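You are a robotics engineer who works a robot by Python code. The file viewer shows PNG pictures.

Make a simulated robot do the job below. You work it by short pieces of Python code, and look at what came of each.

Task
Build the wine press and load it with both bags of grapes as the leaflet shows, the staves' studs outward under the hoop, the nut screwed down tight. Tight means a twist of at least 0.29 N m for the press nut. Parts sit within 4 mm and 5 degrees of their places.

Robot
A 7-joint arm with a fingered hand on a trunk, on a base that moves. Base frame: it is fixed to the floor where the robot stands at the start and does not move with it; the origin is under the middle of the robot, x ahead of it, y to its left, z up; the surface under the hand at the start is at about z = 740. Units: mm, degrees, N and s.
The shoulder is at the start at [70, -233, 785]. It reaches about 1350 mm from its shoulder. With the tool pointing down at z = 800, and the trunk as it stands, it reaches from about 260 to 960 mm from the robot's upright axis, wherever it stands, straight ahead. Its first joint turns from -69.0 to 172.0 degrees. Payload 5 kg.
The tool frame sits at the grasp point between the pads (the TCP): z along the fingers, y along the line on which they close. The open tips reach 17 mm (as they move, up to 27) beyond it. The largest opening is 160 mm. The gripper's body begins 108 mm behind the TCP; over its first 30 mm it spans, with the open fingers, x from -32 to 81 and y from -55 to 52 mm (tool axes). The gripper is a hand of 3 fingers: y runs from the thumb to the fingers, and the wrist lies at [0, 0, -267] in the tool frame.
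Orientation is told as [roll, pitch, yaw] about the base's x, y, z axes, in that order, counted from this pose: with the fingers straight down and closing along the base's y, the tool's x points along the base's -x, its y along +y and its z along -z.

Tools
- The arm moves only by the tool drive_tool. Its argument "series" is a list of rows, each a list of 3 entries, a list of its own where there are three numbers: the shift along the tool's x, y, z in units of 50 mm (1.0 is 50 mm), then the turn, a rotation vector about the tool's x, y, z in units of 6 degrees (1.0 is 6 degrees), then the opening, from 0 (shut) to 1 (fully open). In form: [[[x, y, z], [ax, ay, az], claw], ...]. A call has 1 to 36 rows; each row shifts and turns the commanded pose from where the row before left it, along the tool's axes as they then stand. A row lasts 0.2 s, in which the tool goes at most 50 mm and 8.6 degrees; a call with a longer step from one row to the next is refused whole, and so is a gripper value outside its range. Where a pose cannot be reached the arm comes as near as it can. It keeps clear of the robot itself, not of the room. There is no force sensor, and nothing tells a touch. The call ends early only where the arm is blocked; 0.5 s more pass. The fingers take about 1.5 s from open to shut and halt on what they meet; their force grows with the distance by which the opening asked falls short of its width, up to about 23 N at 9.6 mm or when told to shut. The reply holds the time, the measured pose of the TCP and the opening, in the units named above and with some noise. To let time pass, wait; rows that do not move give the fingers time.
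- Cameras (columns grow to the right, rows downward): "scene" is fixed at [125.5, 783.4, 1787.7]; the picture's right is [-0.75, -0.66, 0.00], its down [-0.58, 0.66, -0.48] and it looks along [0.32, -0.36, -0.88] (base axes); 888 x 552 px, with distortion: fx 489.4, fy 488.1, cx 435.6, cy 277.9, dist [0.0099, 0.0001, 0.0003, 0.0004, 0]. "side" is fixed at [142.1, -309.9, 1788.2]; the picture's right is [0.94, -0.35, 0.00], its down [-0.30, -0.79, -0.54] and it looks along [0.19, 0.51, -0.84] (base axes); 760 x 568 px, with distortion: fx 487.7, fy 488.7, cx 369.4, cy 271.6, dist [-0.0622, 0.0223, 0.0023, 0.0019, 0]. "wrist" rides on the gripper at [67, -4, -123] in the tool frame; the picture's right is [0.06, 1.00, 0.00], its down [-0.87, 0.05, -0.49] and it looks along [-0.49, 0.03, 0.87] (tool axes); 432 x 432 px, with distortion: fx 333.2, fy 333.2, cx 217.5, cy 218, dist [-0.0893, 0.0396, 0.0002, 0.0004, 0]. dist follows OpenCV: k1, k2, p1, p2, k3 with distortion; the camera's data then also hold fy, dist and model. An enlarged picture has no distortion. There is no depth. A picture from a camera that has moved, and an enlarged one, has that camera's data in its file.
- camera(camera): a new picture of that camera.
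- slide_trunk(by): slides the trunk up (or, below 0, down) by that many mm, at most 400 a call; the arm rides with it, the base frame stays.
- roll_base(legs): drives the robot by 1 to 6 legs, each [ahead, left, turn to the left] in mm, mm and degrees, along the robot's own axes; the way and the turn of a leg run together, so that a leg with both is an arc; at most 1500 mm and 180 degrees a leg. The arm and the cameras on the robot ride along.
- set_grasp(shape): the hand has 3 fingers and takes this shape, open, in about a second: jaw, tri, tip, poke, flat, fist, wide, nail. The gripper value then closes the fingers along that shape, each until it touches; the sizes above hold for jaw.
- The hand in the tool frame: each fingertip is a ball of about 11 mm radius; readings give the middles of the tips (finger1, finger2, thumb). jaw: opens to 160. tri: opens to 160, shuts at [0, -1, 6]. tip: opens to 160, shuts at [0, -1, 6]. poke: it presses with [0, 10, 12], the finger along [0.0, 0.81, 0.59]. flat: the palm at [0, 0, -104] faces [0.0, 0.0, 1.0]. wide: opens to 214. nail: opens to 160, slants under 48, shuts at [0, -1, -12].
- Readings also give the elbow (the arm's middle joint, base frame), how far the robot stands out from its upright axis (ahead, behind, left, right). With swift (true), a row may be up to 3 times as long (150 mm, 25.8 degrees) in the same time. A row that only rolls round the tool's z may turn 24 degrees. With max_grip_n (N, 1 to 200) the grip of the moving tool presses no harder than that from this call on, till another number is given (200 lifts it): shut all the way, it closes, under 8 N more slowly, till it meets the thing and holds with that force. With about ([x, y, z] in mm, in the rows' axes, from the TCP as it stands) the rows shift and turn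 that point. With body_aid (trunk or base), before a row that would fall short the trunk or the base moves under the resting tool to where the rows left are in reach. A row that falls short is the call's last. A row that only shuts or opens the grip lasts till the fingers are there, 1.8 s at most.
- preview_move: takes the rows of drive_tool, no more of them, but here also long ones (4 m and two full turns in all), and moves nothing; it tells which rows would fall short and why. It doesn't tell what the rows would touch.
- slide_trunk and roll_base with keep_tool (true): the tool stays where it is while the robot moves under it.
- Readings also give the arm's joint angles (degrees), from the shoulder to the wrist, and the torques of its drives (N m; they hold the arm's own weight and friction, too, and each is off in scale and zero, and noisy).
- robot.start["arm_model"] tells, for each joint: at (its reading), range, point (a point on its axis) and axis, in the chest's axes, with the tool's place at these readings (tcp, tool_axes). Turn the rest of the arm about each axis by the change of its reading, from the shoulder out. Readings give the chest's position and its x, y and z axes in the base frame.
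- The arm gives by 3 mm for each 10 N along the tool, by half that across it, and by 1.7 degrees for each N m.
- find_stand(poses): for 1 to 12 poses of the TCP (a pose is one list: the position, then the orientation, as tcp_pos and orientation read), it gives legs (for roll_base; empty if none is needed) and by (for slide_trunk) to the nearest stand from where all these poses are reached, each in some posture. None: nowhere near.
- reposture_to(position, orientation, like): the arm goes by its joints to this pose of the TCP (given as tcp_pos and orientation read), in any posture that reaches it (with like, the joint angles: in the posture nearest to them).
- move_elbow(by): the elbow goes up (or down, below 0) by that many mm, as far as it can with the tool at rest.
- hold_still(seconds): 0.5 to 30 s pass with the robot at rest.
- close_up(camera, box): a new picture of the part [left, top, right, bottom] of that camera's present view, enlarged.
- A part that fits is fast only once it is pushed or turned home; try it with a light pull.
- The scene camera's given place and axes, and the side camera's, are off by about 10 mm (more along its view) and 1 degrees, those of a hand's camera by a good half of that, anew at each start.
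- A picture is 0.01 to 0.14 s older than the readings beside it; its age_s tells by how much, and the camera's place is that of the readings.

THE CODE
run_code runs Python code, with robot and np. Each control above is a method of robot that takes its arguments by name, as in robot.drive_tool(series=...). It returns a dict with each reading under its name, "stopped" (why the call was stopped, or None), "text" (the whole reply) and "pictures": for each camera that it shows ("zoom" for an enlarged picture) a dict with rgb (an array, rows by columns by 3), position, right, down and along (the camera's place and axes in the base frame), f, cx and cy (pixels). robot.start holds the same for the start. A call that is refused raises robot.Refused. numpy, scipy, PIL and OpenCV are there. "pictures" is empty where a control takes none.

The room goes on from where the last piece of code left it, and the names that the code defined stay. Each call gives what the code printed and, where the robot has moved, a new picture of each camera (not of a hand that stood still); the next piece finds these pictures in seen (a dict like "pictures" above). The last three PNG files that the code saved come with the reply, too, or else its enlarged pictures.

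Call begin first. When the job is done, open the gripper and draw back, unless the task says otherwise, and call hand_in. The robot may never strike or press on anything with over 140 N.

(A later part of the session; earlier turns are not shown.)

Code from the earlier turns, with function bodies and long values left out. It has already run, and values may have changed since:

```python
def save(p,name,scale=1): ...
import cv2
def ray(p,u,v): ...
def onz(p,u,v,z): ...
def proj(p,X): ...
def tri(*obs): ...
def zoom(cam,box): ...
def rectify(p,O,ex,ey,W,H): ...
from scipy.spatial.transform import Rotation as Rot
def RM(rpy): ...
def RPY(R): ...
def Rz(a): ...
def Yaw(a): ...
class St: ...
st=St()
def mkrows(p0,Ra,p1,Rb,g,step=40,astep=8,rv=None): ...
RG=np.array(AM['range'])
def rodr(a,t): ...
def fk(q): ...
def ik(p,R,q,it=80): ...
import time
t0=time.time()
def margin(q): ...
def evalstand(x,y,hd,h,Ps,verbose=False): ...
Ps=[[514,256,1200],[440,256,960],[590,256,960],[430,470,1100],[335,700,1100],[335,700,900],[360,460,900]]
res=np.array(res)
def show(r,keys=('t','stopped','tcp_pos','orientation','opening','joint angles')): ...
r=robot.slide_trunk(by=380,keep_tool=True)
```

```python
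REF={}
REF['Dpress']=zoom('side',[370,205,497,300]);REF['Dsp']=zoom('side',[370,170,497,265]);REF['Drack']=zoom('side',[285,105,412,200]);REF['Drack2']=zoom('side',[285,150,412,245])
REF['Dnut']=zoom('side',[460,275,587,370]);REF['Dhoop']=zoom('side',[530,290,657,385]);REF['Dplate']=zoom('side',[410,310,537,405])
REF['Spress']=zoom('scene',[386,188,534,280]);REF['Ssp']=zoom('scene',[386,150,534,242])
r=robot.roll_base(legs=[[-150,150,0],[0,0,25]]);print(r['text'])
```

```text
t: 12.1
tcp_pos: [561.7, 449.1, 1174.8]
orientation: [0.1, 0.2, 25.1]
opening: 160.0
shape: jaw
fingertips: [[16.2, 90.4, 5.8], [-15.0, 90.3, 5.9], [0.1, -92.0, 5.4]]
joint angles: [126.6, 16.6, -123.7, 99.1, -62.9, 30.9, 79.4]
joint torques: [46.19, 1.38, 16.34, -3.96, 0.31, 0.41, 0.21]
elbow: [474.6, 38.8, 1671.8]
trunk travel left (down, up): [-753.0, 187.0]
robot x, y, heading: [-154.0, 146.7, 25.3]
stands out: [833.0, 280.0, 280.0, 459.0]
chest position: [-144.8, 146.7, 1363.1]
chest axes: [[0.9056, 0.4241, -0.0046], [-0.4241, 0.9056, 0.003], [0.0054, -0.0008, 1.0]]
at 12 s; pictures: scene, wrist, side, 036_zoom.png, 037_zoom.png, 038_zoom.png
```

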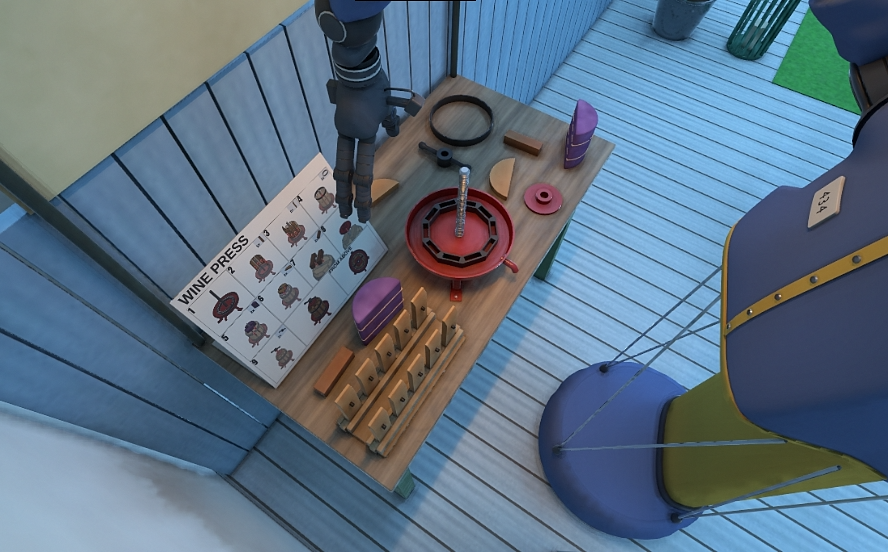

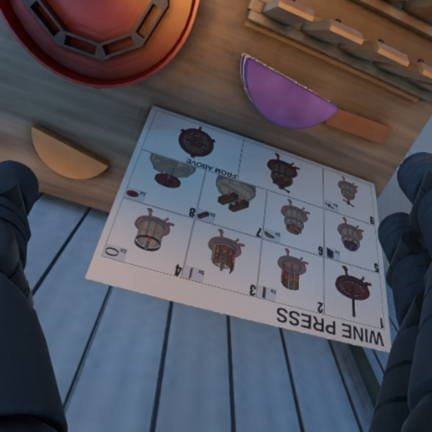

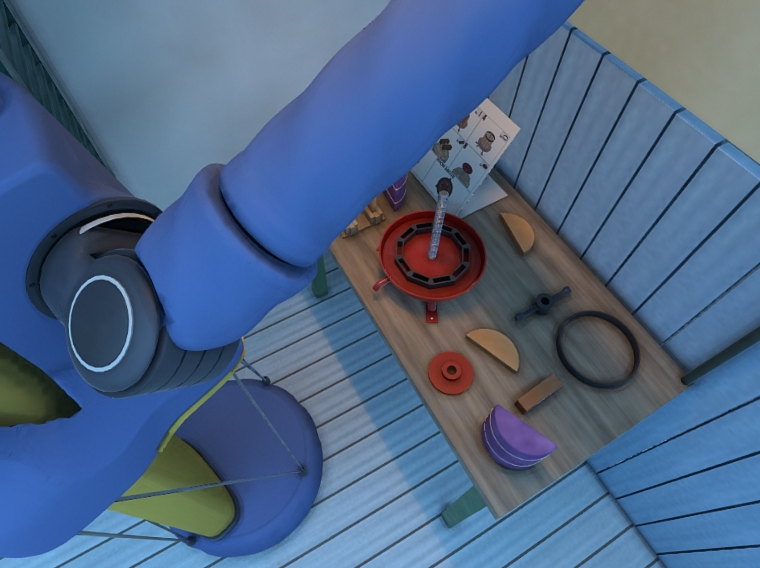

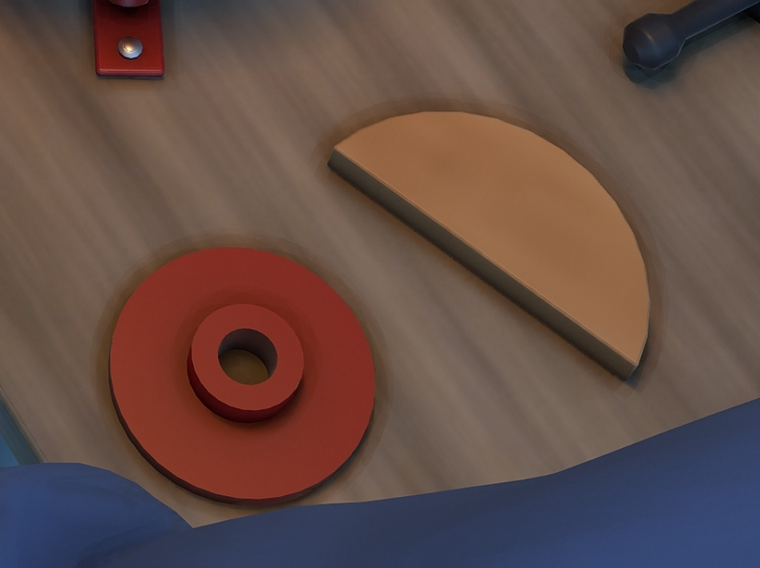

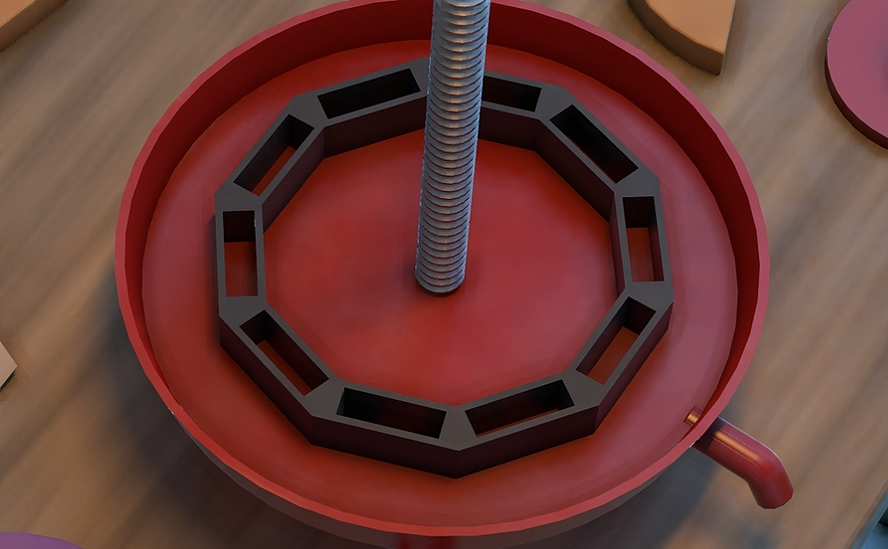

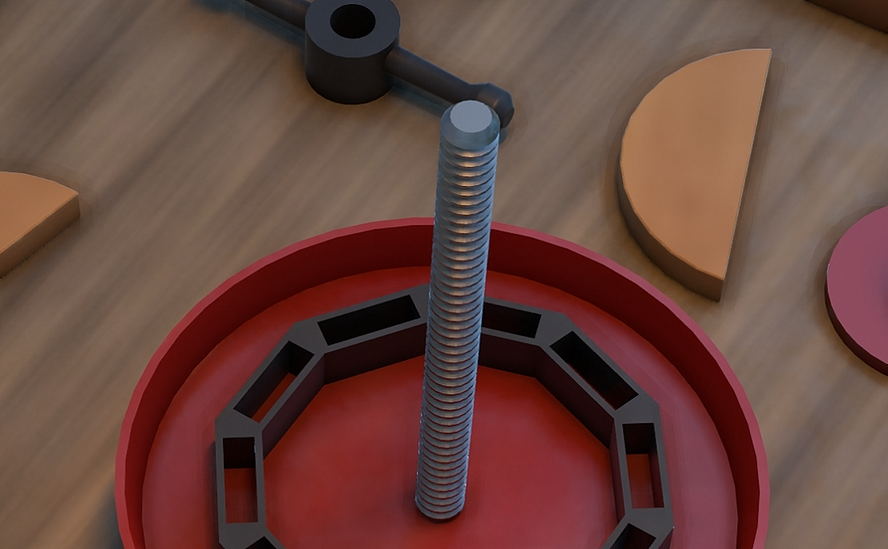

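```python
def meas(r): return np.array(r['tcp_pos'],float),RM(r['orientation'])
def sync(r): st.p,st.R=meas(r); st.last=r
sync(r)
def yawof(R): 
    y=R[:,1]; return np.degrees(np.arctan2(y[1],y[0]))-90
st.yaw=yawof(st.R)
def drive(rows,**kw):
    out=None
    for i in range(0,len(rows),36):
        out=robot.drive_tool(series=rows[i:i+36],**kw); st.last=out
        if out['stopped']: break
    return out
def go(p=None,yaw=None,g=None,R=None,step=40,astep=8,quiet=False,**kw):
    """yaw is unwrapped (continuous); R optional full orientation"""
    p=st.p.copy() if p is None else np.array(p,float)
    if g is None: g=st.g
    if yaw is None: yaw=st.yaw
    Rt=Yaw(yaw) if R is None else R
    dy=yaw-st.yaw
    # split: world-z turn by dy plus small remainder
    rem=Rot.from_matrix((Rz(dy)@st.R).T@Rt).as_rotvec(degrees=True)
    n=max(1,int(np.ceil(max(np.linalg.norm(p-st.p)/step,np.hypot(abs(dy),np.linalg.norm(rem))/astep)-1e-9)))
    rows=[];Rp=st.R
    for i in range(1,n+1):
        Rn=Rz(dy*i/n)@st.R@Rot.from_rotvec(rem*i/n,degrees=True).as_matrix()
        rows.append([list(map(float,Rp.T@(p-st.p)/n/50)),list(map(float,Rot.from_matrix(Rp.T@Rn).as_rotvec(degrees=True)/6)),float(g)]);Rp=Rn
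    r=drive(rows,**kw);st.g=g
    mp,mR=meas(r);ep=mp-p;er=Rot.from_matrix(mR@Rt.T).as_rotvec(degrees=True)
    if r['stopped']:
        print('STOPPED',r['text']);sync(r);y=yawof(mR);st.yaw=y+360*round(((st.yaw+yaw)/2-y)/360)
        raise RuntimeError('stopped: '+str(r['stopped']))
    st.p=p;st.R=Rt;st.yaw=yaw;st.ep=ep;st.er=er
    if not quiet: print('go',p,round(yaw,1),'err',ep,er,'open',r['opening'],'q',np.round(r['joint angles']).astype(int))
    return r
def wpic():
    r=robot.camera(camera='wrist');p=r['pictures']['wrist'];p['r']=r;return p
PC=np.array([514,256.])
go([PC[0]-134,PC[1],1170],0)
V=[]
r=go([PC[0]-134,PC[1],1085],0);print(r['text']);print(r['pictures'].keys())
r=robot.camera(camera='wrist');print(r['text'],r.keys());print({k:v for k,v in r['pictures']['wrist'].items() if k!='rgb'})
```

```text
go [ 380.  256. 1170.] 0 err [-2.6  0.3  0.5] [ 0.2 -0.3  0.2] open 160.0 q [ 133   34 -116  136  -65   23  124]
go [ 380.  256. 1085.] 0 err [-0.1  4.8 -2. ] [ 0.1  0.1 -0.3] open 160.0 q [ 125   32 -120  136  -62   13  125]
t: 16.3
tcp_pos: [379.9, 260.8, 1083.0]
orientation: [0.1, 0.1, -0.3]
opening: 160.0
shape: jaw
fingertips: [[16.2, 90.4, 5.8], [-15.0, 90.3, 5.9], [0.1, -92.0, 5.4]]
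joint angles: [125.0, 32.3, -120.5, 136.3, -62.3, 12.7, 124.6]
joint torques: [35.41, -4.73, 14.53, 0.76, 0.17, 0.34, 0.19]
elbow: [501.6, -104.0, 1630.0]
joints allow a turn about the tool's z of: [40.0, -290.0]
trunk travel left (down, up): [-753.0, 187.0]
robot x, y, heading: [-154.0, 146.6, 25.2]
stands out: [598.0, 280.0, 280.0, 606.0]
chest position: [-145.5, 146.4, 1363.2]
chest axes: [[0.9061, 0.423, -0.004], [-0.423, 0.9061, 0.0034], [0.0051, -0.0014, 1.0]]
dict_keys([])
taken dict_keys(['stopped', 'text', 'taken', 'pictures'])
{'position': array([ 315.3,  255.2, 1204.2]), 'right': array([-0.1,  1. ,  0. ]), 'down': array([0.9, 0. , 0.5]), 'along': array([ 0.5,  0. , -0.9]), 'f': 333.2, 'cx': 217.5, 'cy': 218.0, 'fy': 333.2, 'dist': array([-0.1,  0. ,  0. ,  0. ,  0. ]), 'model': 'radial', 'age_s': 0.088}
at 16 s; pictures: scene, wrist, side
```

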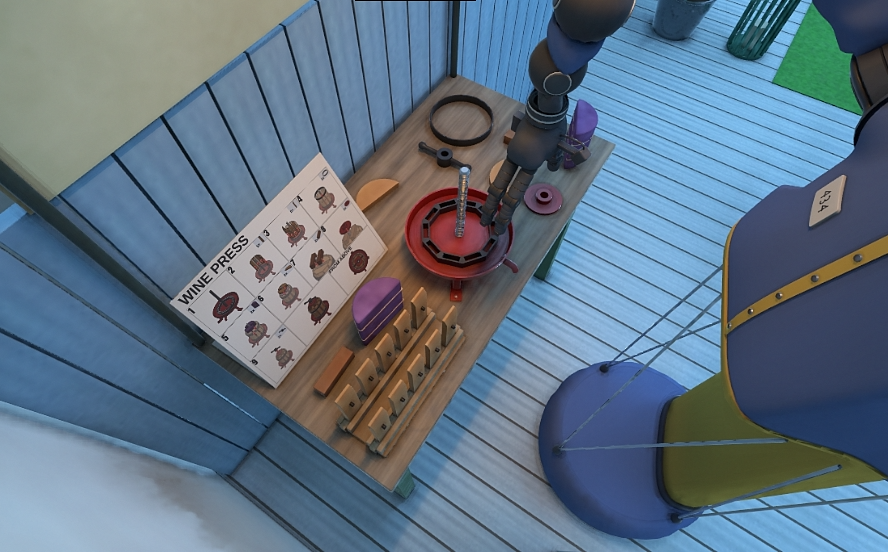

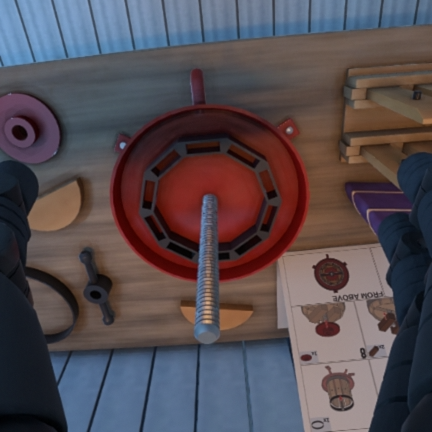

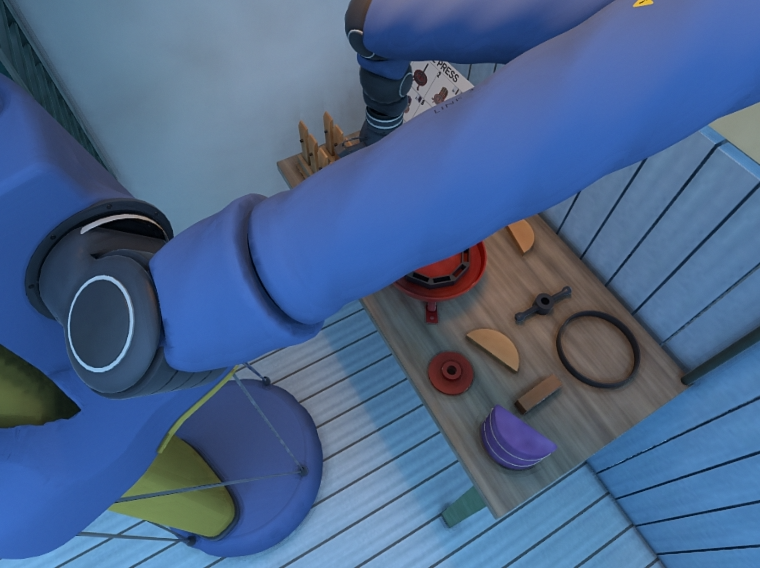

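```python
np.set_printoptions(precision=2,suppress=True,linewidth=170)
for i in range(6):
    r=robot.hold_still(seconds=0.5);print(r['t'],r['tcp_pos'],r['orientation'],r['joint angles'],r['chest position'])
for i in range(3):
    p=robot.camera(camera='wrist')['pictures']['wrist'];print(p['position'],p['along'].tolist())
for d in ([0,0,0],[0,0,0],[0,-2,0],[0,-2,0],[0,-2,0],[0,2,0],[0,2,0],[0,2,0],[0,0,20],[0,0,-20],[20,0,0],[-20,0,0]):
    r=go(st.p+d)
```

```text
16.8 [379.7, 260.7, 1083.0] [0.1, 0.0, -0.3] [125.0, 32.3, -120.5, 136.3, -62.3, 12.7, 124.6] [-145.7, 146.4, 1363.2]
17.3 [379.7, 260.7, 1083.0] [0.1, 0.0, -0.3] [125.0, 32.3, -120.5, 136.3, -62.3, 12.7, 124.6] [-145.7, 146.4, 1363.2]
17.8 [379.7, 260.7, 1083.0] [0.1, 0.0, -0.3] [125.0, 32.3, -120.5, 136.3, -62.3, 12.7, 124.6] [-145.7, 146.4, 1363.2]
18.4 [379.7, 260.7, 1083.0] [0.1, 0.0, -0.3] [125.0, 32.3, -120.5, 136.3, -62.3, 12.7, 124.6] [-145.7, 146.4, 1363.2]
18.9 [379.7, 260.7, 1083.0] [0.1, 0.0, -0.3] [125.0, 32.3, -120.5, 136.3, -62.3, 12.7, 124.6] [-145.7, 146.4, 1363.2]
19.4 [379.7, 260.7, 1083.0] [0.1, 0.0, -0.3] [125.0, 32.3, -120.5, 136.3, -62.3, 12.7, 124.6] [-145.7, 146.4, 1363.2]
[ 315.1  255.1 1204.2] [0.4921, 0.03, -0.87]
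[ 315.1  255.1 1204.2] [0.4921, 0.03, -0.87]
[ 315.1  255.1 1204.2] [0.4921, 0.03, -0.87]
go [ 380.  256. 1085.] 0 err [-0.3  4.7 -2. ] [ 0.1 -0.  -0.3] open 160.0 q [ 125   32 -120  136  -62   13  125]
go [ 380.  256. 1085.] 0 err [-0.3  4.7 -2. ] [ 0.1 -0.  -0.3] open 160.0 q [ 125   32 -120  136  -62   13  125]
go [ 380.  254. 1085.] 0 err [-0.1  3.1 -1.1] [ 0.2 -0.  -0.3] open 160.0 q [ 125   33 -120  137  -62   12  125]
go [ 380.  252. 1085.] 0 err [-2.1  1.8 -0.3] [ 0.2 -0.  -0.3] open 160.0 q [ 125   33 -120  137  -62   13  125]
go [ 380.  250. 1085.] 0 err [-0.8  2.9 -1.7] [ 0.1 -0.  -0.3] open 160.0 q [ 125   33 -121  137  -62   12  124]
go [ 380.  252. 1085.] 0 err [-0.6  4.6 -0.4] [ 0.1 -0.  -0.3] open 160.0 q [ 125   33 -120  137  -62   13  125]
go [ 380.  254. 1085.] 0 err [ 0.   3.  -1.9] [ 0.1 -0.  -0.3] open 160.0 q [ 125   33 -120  137  -62   13  125]
go [ 380.  256. 1085.] 0 err [ 0.2  4.8 -1.1] [ 0.1 -0.  -0.3] open 160.0 q [ 125   32 -120  137  -62   13  125]
go [ 380.  256. 1105.] 0 err [-1.3  3.  -0.5] [ 0.1 -0.  -0.3] open 160.0 q [ 127   33 -120  137  -63   15  125]
go [ 380.  256. 1085.] 0 err [-1.   3.2 -0.9] [ 0.1 -0.  -0.3] open 160.0 q [ 125   32 -120  137  -62   13  125]
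go [ 400.  256. 1085.] 0 err [-1.   3.5 -1. ] [ 0.1 -0.  -0.3] open 160.0 q [ 125   33 -122  134  -62   13  122]
go [ 380.  256. 1085.] 0 err [-3.7  4.5 -1.1] [ 0.1 -0.3 -0.3] open 160.0 q [ 125   32 -120  137  -62   12  125]
at 26 s; pictures: scene, wrist, side
```

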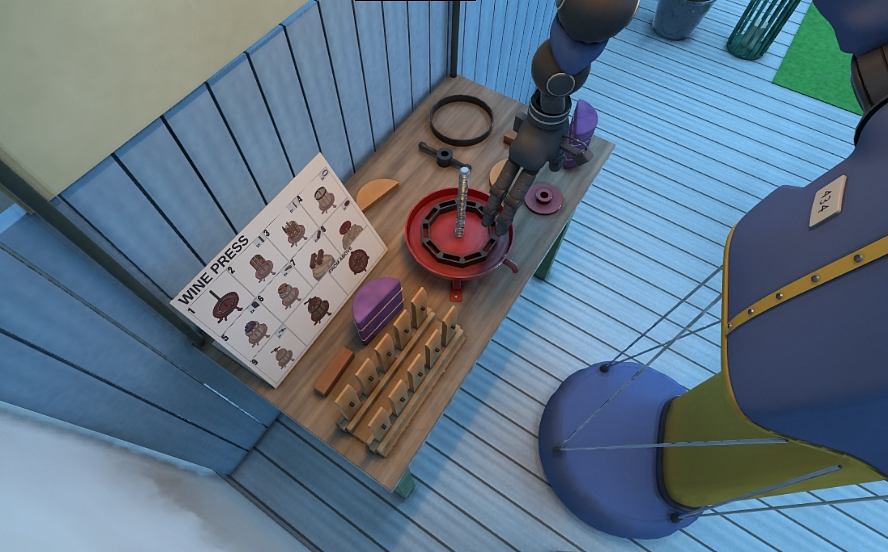

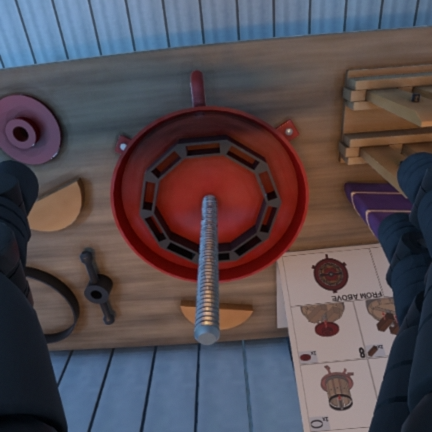

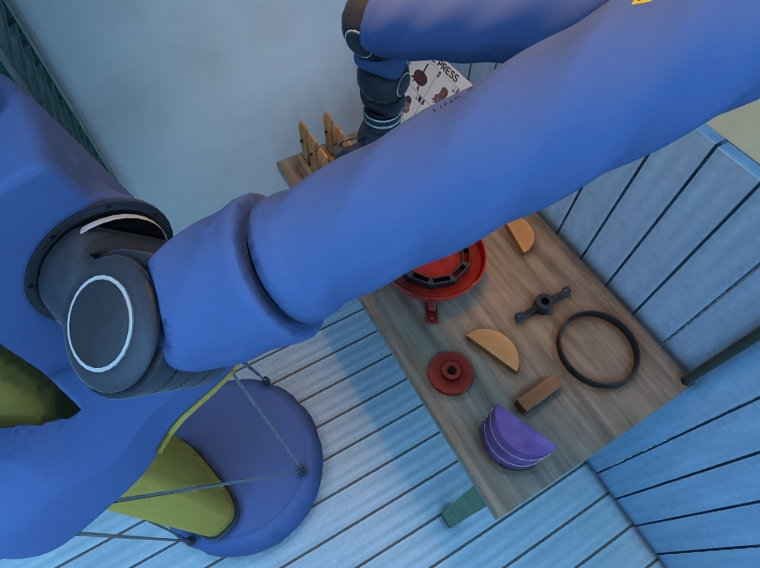

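```python
LOG=[]
def wz(box=None):
    r=robot.close_up(camera='wrist',box=box) if box is not None else robot.camera(camera='wrist')
    p=r['pictures']['zoom' if box is not None else 'wrist']
    p['cp']=st.p.copy();p['cR']=st.R.copy();p['mp'],p['mR']=meas(st.last);p['yaw']=st.yaw;p['q']=st.last['joint angles']
    return p
V=[]
for yw in (0,50,100,150,200,250):
    c=Rz(yw)@[-134,0,0]
    r=go([PC[0]+c[0],PC[1]+c[1],1090],yw);LOG.append((st.p.copy(),st.R.copy(),*meas(r)))
    robot.hold_still(seconds=0.5)
    V.append((wz(),wz([125,115,295,285])))
print(V[0][1]['rgb'].shape,V[0][1]['f'])
def mosaic(ims,n=3):
    ims=[i['rgb'] if isinstance(i,dict) else i for i in ims]
    h=max(i.shape[0] for i in ims);w=max(i.shape[1] for i in ims)
    rows=int(np.ceil(len(ims)/n));M=np.zeros((rows*h,n*w,3),np.uint8)
    for k,i in enumerate(ims): M[k//n*h:k//n*h+i.shape[0],k%n*w:k%n*w+i.shape[1]]=i
    return M
save(mosaic([v[0] for v in V]),'a.png');save(mosaic([v[1] for v in V]),'b.png')
```

```text
go [ 380.  256. 1090.] 0 err [-2.3  2.8  0.5] [ 0.1 -0.1 -0.3] open 160.0 q [ 126   32 -120  137  -63   13  125]
go [ 427.87  153.35 1090.  ] 50 err [-0.97  1.65 -0.3 ] [ 0.09 -0.21 -0.2 ] open 160.0 q [ 130   45 -128  138  -66   13   62]
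go [ 537.27  124.04 1090.  ] 100 err [-2.07 -0.94  2.2 ] [-0.02  0.1  -0.3 ] open 160.0 q [ 129   50 -129  126  -71   15   -5]
go [ 630.05  189.   1090.  ] 150 err [-1.65  2.7   1.4 ] [ 0.04 -0.14 -0.1 ] open 160.0 q [ 124   42 -128  111  -69   18  -61]
go [ 639.92  301.83 1090.  ] 200 err [-1.82  2.77  3.  ] [-0.03 -0.22 -0.1 ] open 160.0 q [ 121   31 -126  103  -66   21 -107]
go [ 559.83  381.92 1090.  ] 250 err [-2.13  2.58  0.8 ] [-0.36 -0.4   0.1 ] open 160.0 q [ 122   23 -125  107  -61   22 -145]
(432, 432, 3) 834.7
at 39 s; pictures: scene, wrist, side, a.png, b.png
```

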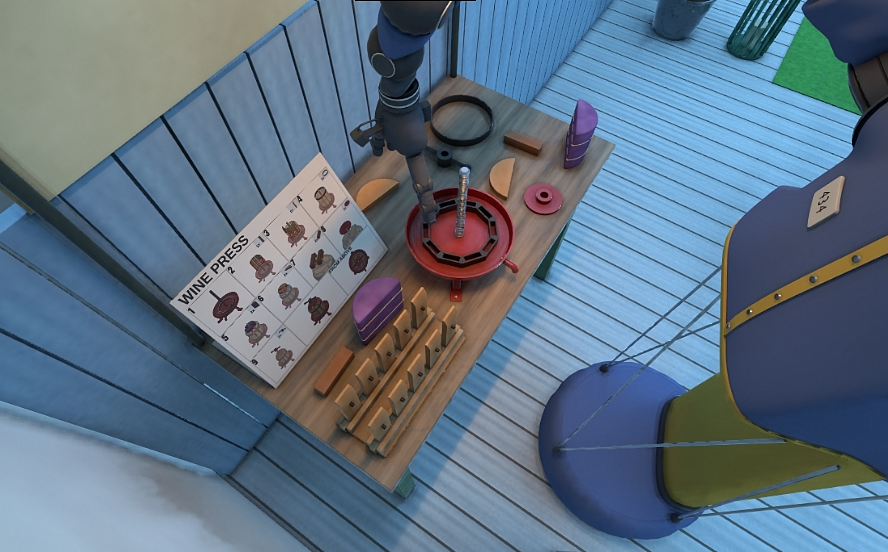

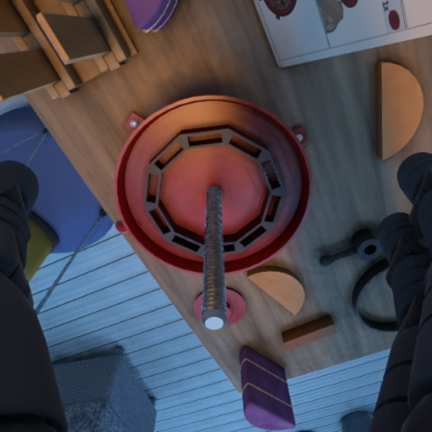

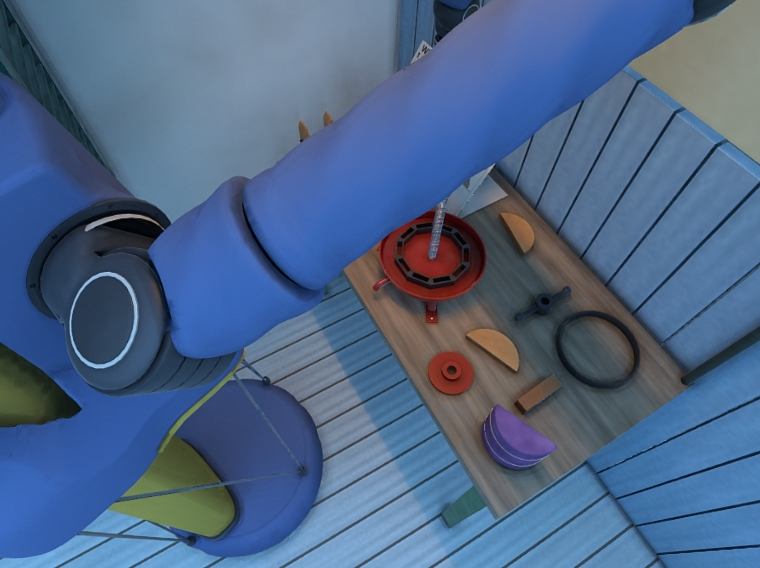

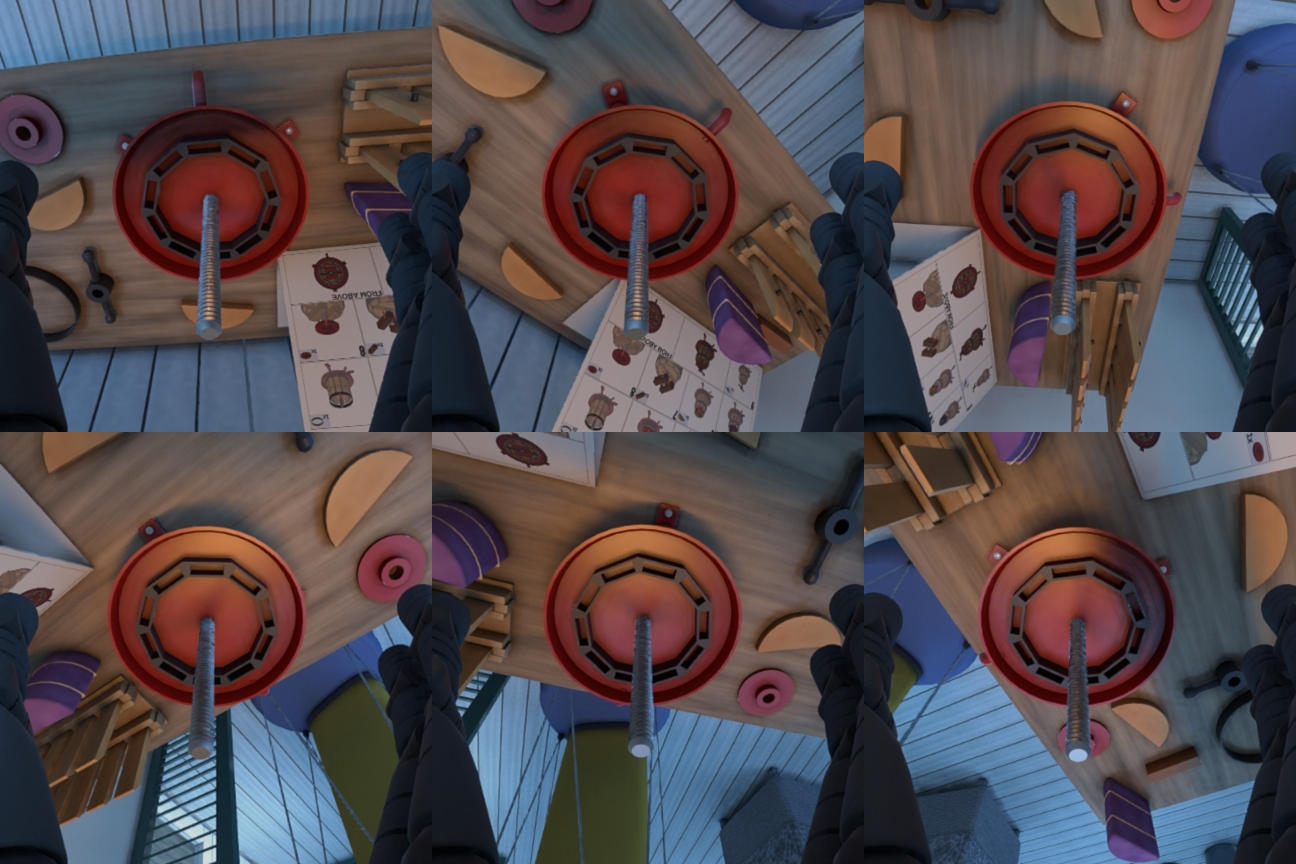

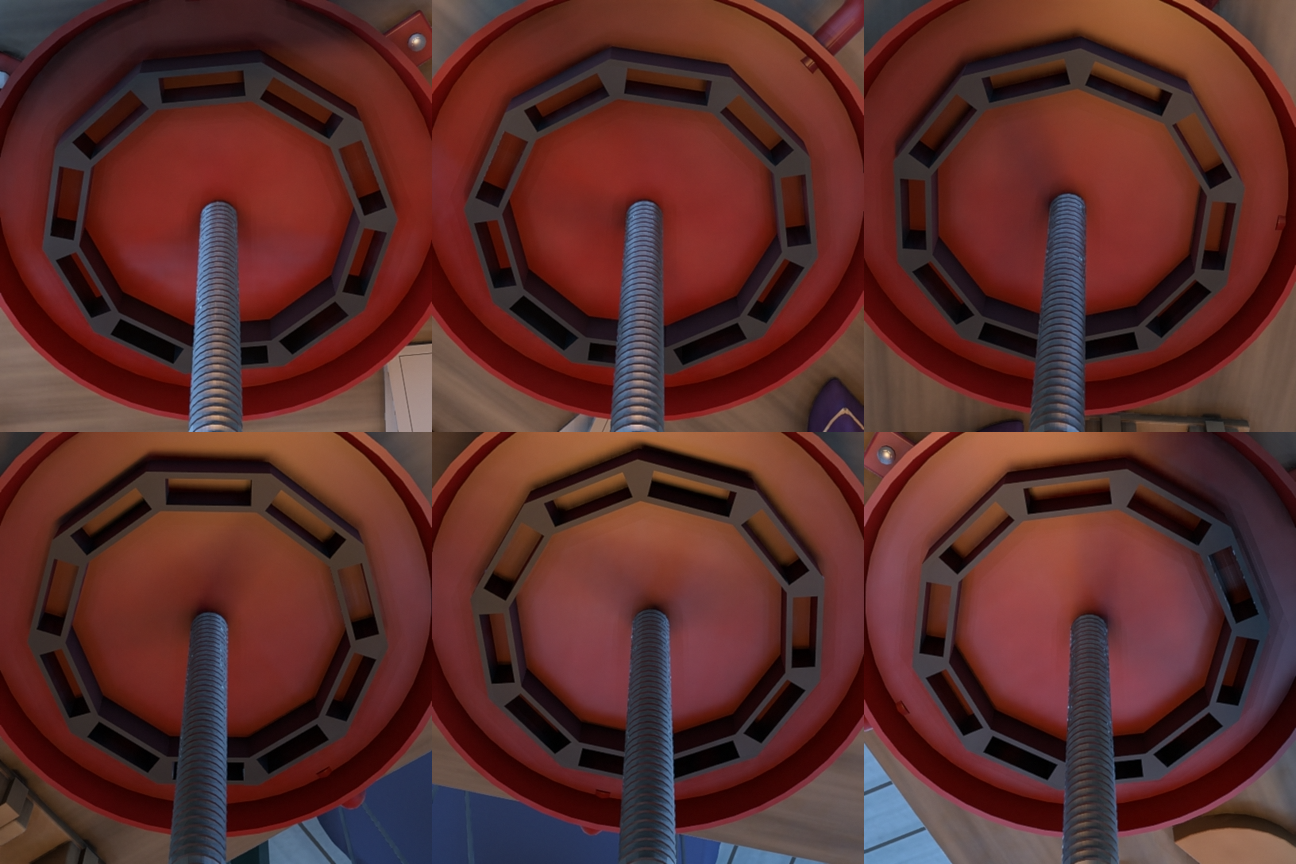

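```python
from scipy.optimize import least_squares,minimize
from scipy.ndimage import map_coordinates,gaussian_filter
p=V[0][1]
for z in (830,845):
  print([onz(p,u,v,z) for u,v in [(160,77),(244,70),(245,96),(161,103),(60,167),(82,168),(74,239),(51,236),(340,148),(362,141),(386,208),(364,215)]])
p=REF['Spress']
print([onz(p,u,v,845) for u,v in [(223,211),(254,210),(257,296),(227,297),(622,197),(654,196),(664,281),(632,282)]])
# nominal mount
def mount(p):
    Rc=np.array([p['right'],p['down'],p['along']]).T
    return p['mR'].T@(p['position']-p['mp']),p['mR'].T@Rc
for v in V: print(mount(v[0])[0],Rot.from_matrix(mount(v[0])[1]).as_rotvec(degrees=True))
```

```text
[array([430.75, 225.88, 830.  ]), array([425.26, 264.76, 830.  ]), array([437.67, 265.99, 830.  ]), array([443.3 , 226.51, 830.  ]), array([478.79, 177.27, 830.  ]), array([478.72, 188.07, 830.  ]), array([518.67, 182.6 , 830.  ]), array([517.57, 170.85, 830.  ]), array([461.2 , 313.81, 830.  ]), array([457.  , 324.03, 830.  ]), array([492.13, 340.89, 830.  ]), array([496.67, 330.29, 830.  ])]
[array([426.1 , 226.97, 845.  ]), array([420.82, 264.31, 845.  ]), array([432.74, 265.5 , 845.  ]), array([438.15, 227.57, 845.  ]), array([472.24, 180.27, 845.  ]), array([472.18, 190.64, 845.  ]), array([510.55, 185.39, 845.  ]), array([509.5, 174.1, 845. ]), array([455.34, 311.43, 845.  ]), array([451.31, 321.26, 845.  ]), array([485.06, 337.45, 845.  ]), array([489.42, 327.26, 845.  ])]
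[array([587.36, 301.61, 845.  ]), array([578.5 , 293.21, 845.  ]), array([550.69, 322.73, 845.  ]), array([559.12, 330.73, 845.  ]), array([473.36, 192.79, 845.  ]), array([464.16, 184.09, 845.  ]), array([436.47, 213.39, 845.  ]), array([445.53, 221.95, 845.  ])]
[  64.96   -5.43 -120.62] [-23.58 -22.12  84.41]
[  67.54   -6.71 -120.82] [-23.6  -22.14  84.44]
[  66.85   -5.71 -120.01] [-23.5  -22.2   84.38]
[  67.62   -3.57 -120.78] [-23.55 -22.23  84.42]
[  68.22   -3.75 -120.47] [-23.73 -22.29  84.54]
[  66.53   -2.34 -119.66] [-23.22 -22.3   84.55]
at 39 s; pictures: none, as the robot has not moved
```

```python
def ringpts(r1,r2,w,n=5):
    P=[];N=[]
    for k in range(10):
        R=Rz(36*k)
        for s in np.linspace(-0.75,0.75,n):
            P+= [R@[r1,s*w,0],R@[r2,s*w,0]];N+=[R@[-1,0,0],R@[1,0,0]]
        for s in (0.35,0.65):
            rr=r1+(r2-r1)*s
            P+=[R@[rr,w,0],R@[rr,-w,0]];N+=[R@[0,1,0],R@[0,-1,0]]
    return np.array(P),np.array(N)   # N points from slot into the top face
def blue(p,s=0.8): return gaussian_filter(p['rgb'][...,2].astype(float),s)
def samp(I,uv): return map_coordinates(I,[uv[...,1],uv[...,0]],order=1,mode='nearest')
def edges(p,I,X,N,rad):
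    a=proj(p,X);b=proj(p,X+N*0.5);t=proj(p,X+np.cross(N,[0,0,1.])*0.5)-a
    n=np.stack([-t[:,1],t[:,0]],1);n/=np.linalg.norm(n,axis=1)[:,None];n*=np.sign(((b-a)*n).sum(1))[:,None]
    s=np.arange(-rad,rad+.01,.25);prof=samp(I,a[:,None]+n[:,None]*s[None,:,None]);g=np.gradient(prof,axis=1)*4
    k=g.argmax(1);gm=g.max(1);ok=(k>0)&(k<len(s)-1)&(gm>3)&(prof.max(1)<95)
    return a+n*s[k][:,None],n,ok
def ringworld(th,dims):
    P,N=ringpts(*dims);R=Rz(th[3]);return P@R.T+th[:3],N@R.T
def fitring(p,th,dims):
    I=blue(p,2.0)
    def sc(t):
        X,N=ringworld(t,dims);return -(np.clip(samp(I,proj(p,X+N*1.8)),0,75)-np.clip(samp(I,proj(p,X-N*1.8)),0,75)).mean()
    best=min(((sc(th+[dx,dy,dz,0]),dx,dy,dz) for dx in range(-8,9,2) for dy in range(-8,9,2) for dz in (-8,-4,0,4,8)))
    t=minimize(sc,th+[*best[1:],0],method='Nelder-Mead',options=dict(initial_simplex=(th+[*best[1:],0])+np.vstack([np.zeros(4),np.eye(4)]))).x
    X,N=ringworld(t,dims);return t,edges(p,blue(p),X,N,3)
dims=(72.5,85,20.)
E=[];TH=[]
allv=[v[1] for v in V]+[REF['Spress'],REF['Dpress']]
ims=[]
for p in allv:
    t,e=fitring(p,np.array([511,257,840,8.]),dims);E.append(e);TH.append(t);print(t,e[2].sum())
    im=p['rgb'].copy()
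    for u,ok in zip(e[0],e[2]):
        if ok: cv2.circle(im,(int(round(u[0])),int(round(u[1]))),1,(0,255,0),-1)
    ims.append(im)
save(mosaic(ims[:6]),'a.png');save(mosaic(ims[6:],2),'b.png')
```

```text
[512.84 256.57 827.15   8.45] 133
[518.01 251.72 827.33   8.49] 134
[523.79 252.05 827.03   8.48] 135
[505.29 255.37 848.63   7.67] 22
[505.17 251.17 843.21   8.21] 24
[519.43 268.25 825.47   8.42] 134
[510.45 259.69 848.93   7.77] 136
[516.97 257.8  843.88   8.32] 135
at 39 s; pictures: a.png, b.png
```

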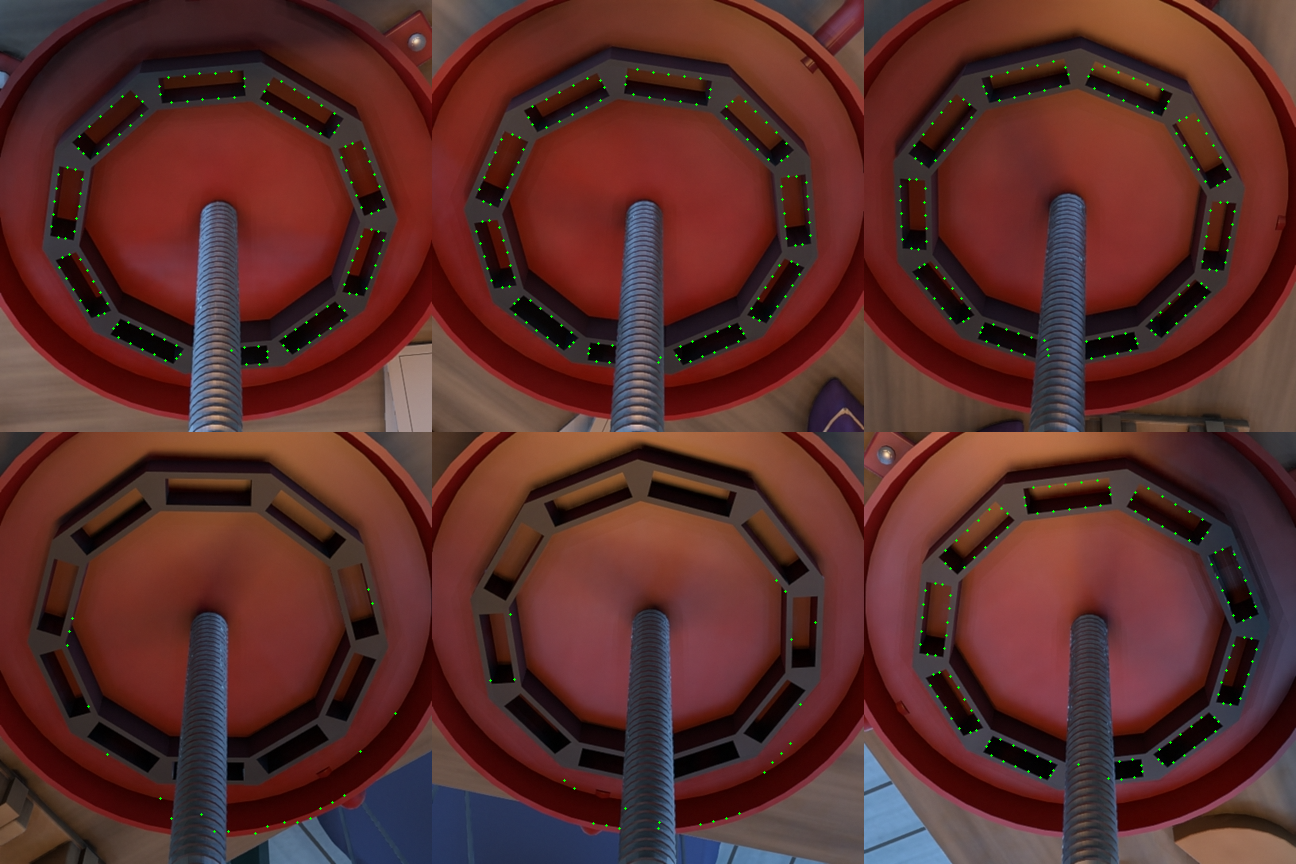

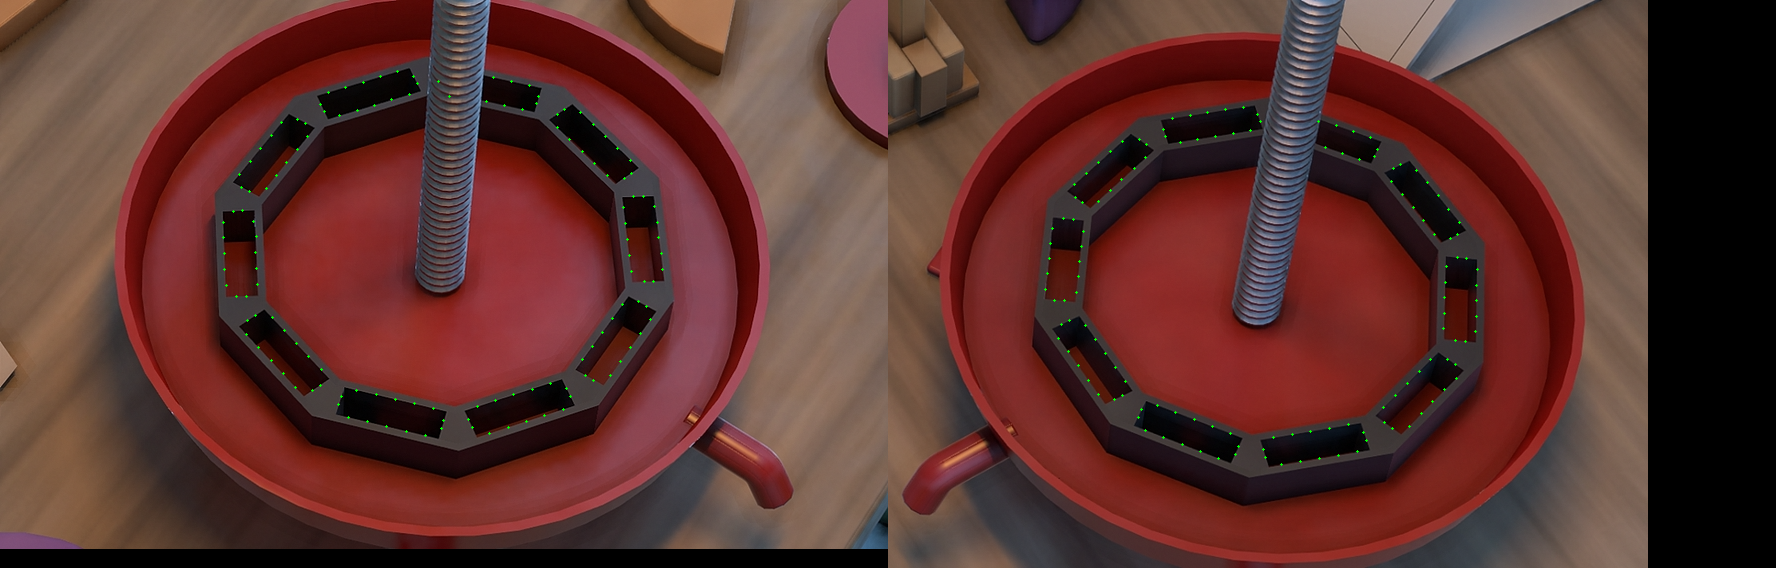

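```python
CM=np.array([67,-4,-121.]);CR=mount(V[0][0])[1]
def lookpose(T,dist,yaw,tilt=0,roll=0):
    R=Yaw(yaw)@Rot.from_euler('yx',[tilt,roll],degrees=True).as_matrix()
    c=np.array(T,float)-R@CR[:,2]*dist
    return c-R@CM,R
def autobox(pts,p=None,pad=1.15,minw=72):
    if p is None:
        Rc=st.R@CR;p=dict(V[0][0]);p.update(position=st.p+st.R@CM,right=Rc[:,0],down=Rc[:,1],along=Rc[:,2])
    uv=proj(p,pts);c=(uv.min(0)+uv.max(0))/2;h=max((uv.max(0)-uv.min(0)).max()*pad,minw)/2;h=min(h,215)
    c=np.clip(c,h,432-h);return [int(c[0]-h),int(c[1]-h),int(c[0]+h),int(c[1]+h)]
RC=np.array([519,259,830.])
rp=np.array([RC+Rz(a)@[92,0,0] for a in range(0,360,30)])
plan=[(200,520,0,0,(0,0)),(150,420,25,0,(0,0)),(100,560,25,0,(0,0)),(100,440,0,15,(0,0)),(100,440,0,-15,(0,0)),(100,440,-12,0,(0,0)),(100,440,0,0,(80,0)),(100,440,0,0,(-80,0)),(100,440,0,0,(0,80)),(50,420,25,0,(0,0))]
W2=[]
for yw,dist,tl,rl,off in plan:
    p,R=lookpose(RC+[*off,0],dist,yw,tl,rl);p[2]=max(p[2],1100)
    r=go(p,yw,R=R);LOG.append((st.p.copy(),st.R.copy(),*meas(r)));st.last=robot.hold_still(seconds=0.5)
    W2.append(wz(autobox(rp)))
save(mosaic(W2,4),'a.png')
```

```text
go [ 691.38  334.5  1162.03] 200 err [-2.78  3.8   0.87] [-0.19 -0.07 -0.3 ] open 160.0 q [ 123   27 -124   92  -71   28 -114]
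go [ 542.77  255.57 1110.63] 150 err [-2.07  2.13  0.07] [ 0.03 -0.48 -0.17] open 160.0 q [ 129   21 -129  125  -74    4  -32]
go [ 537.74  228.87 1250.16] 100 err [-3.34  2.03  0.94] [ 0.31 -0.04 -0.26] open 160.0 q [ 142   15 -137  112  -76   39   -4]
go [ 487.01  102.46 1100.  ] 100 err [-1.31  2.34 -0.1 ] [ 0.21 -0.06 -0.  ] open 160.0 q [ 141   47 -141  142  -62   -2    8]
go [ 620.74  126.04 1100.  ] 100 err [1.66 1.96 0.1 ] [-0.38 -0.17 -0.1 ] open 160.0 q [ 126   43 -133  104  -74   34  -23]
go [ 563.1    63.79 1100.  ] 100 err [-2.    0.61 -0.3 ] [ 0.08  0.11 -0.28] open 160.0 q [ 134   65 -133  124  -67   17  -18]
go [ 634.19  114.3  1100.  ] 100 err [-0.39  3.9  -0.2 ] [ 0.12 -0.08 -0.1 ] open 160.0 q [ 127   50 -129  113  -72   17  -17]
go [ 474.19  114.3  1100.  ] 100 err [-2.39  4.   -1.6 ] [ 0.2   0.03 -0.2 ] open 160.0 q [ 129   52 -126  135  -72   14    2]
go [ 554.19  194.3  1100.  ] 100 err [0.51 2.8  2.1 ] [ 0.06  0.21 -0.1 ] open 160.0 q [ 125   43 -125  120  -70   17   -3]
go [ 511.5   236.19 1110.63] 50 err [-1.    2.41  0.27] [-0.21  0.06 -0.06] open 160.0 q [ 126   23 -133  108  -74   42   44]
at 62 s; pictures: scene, wrist, side, a.png
```

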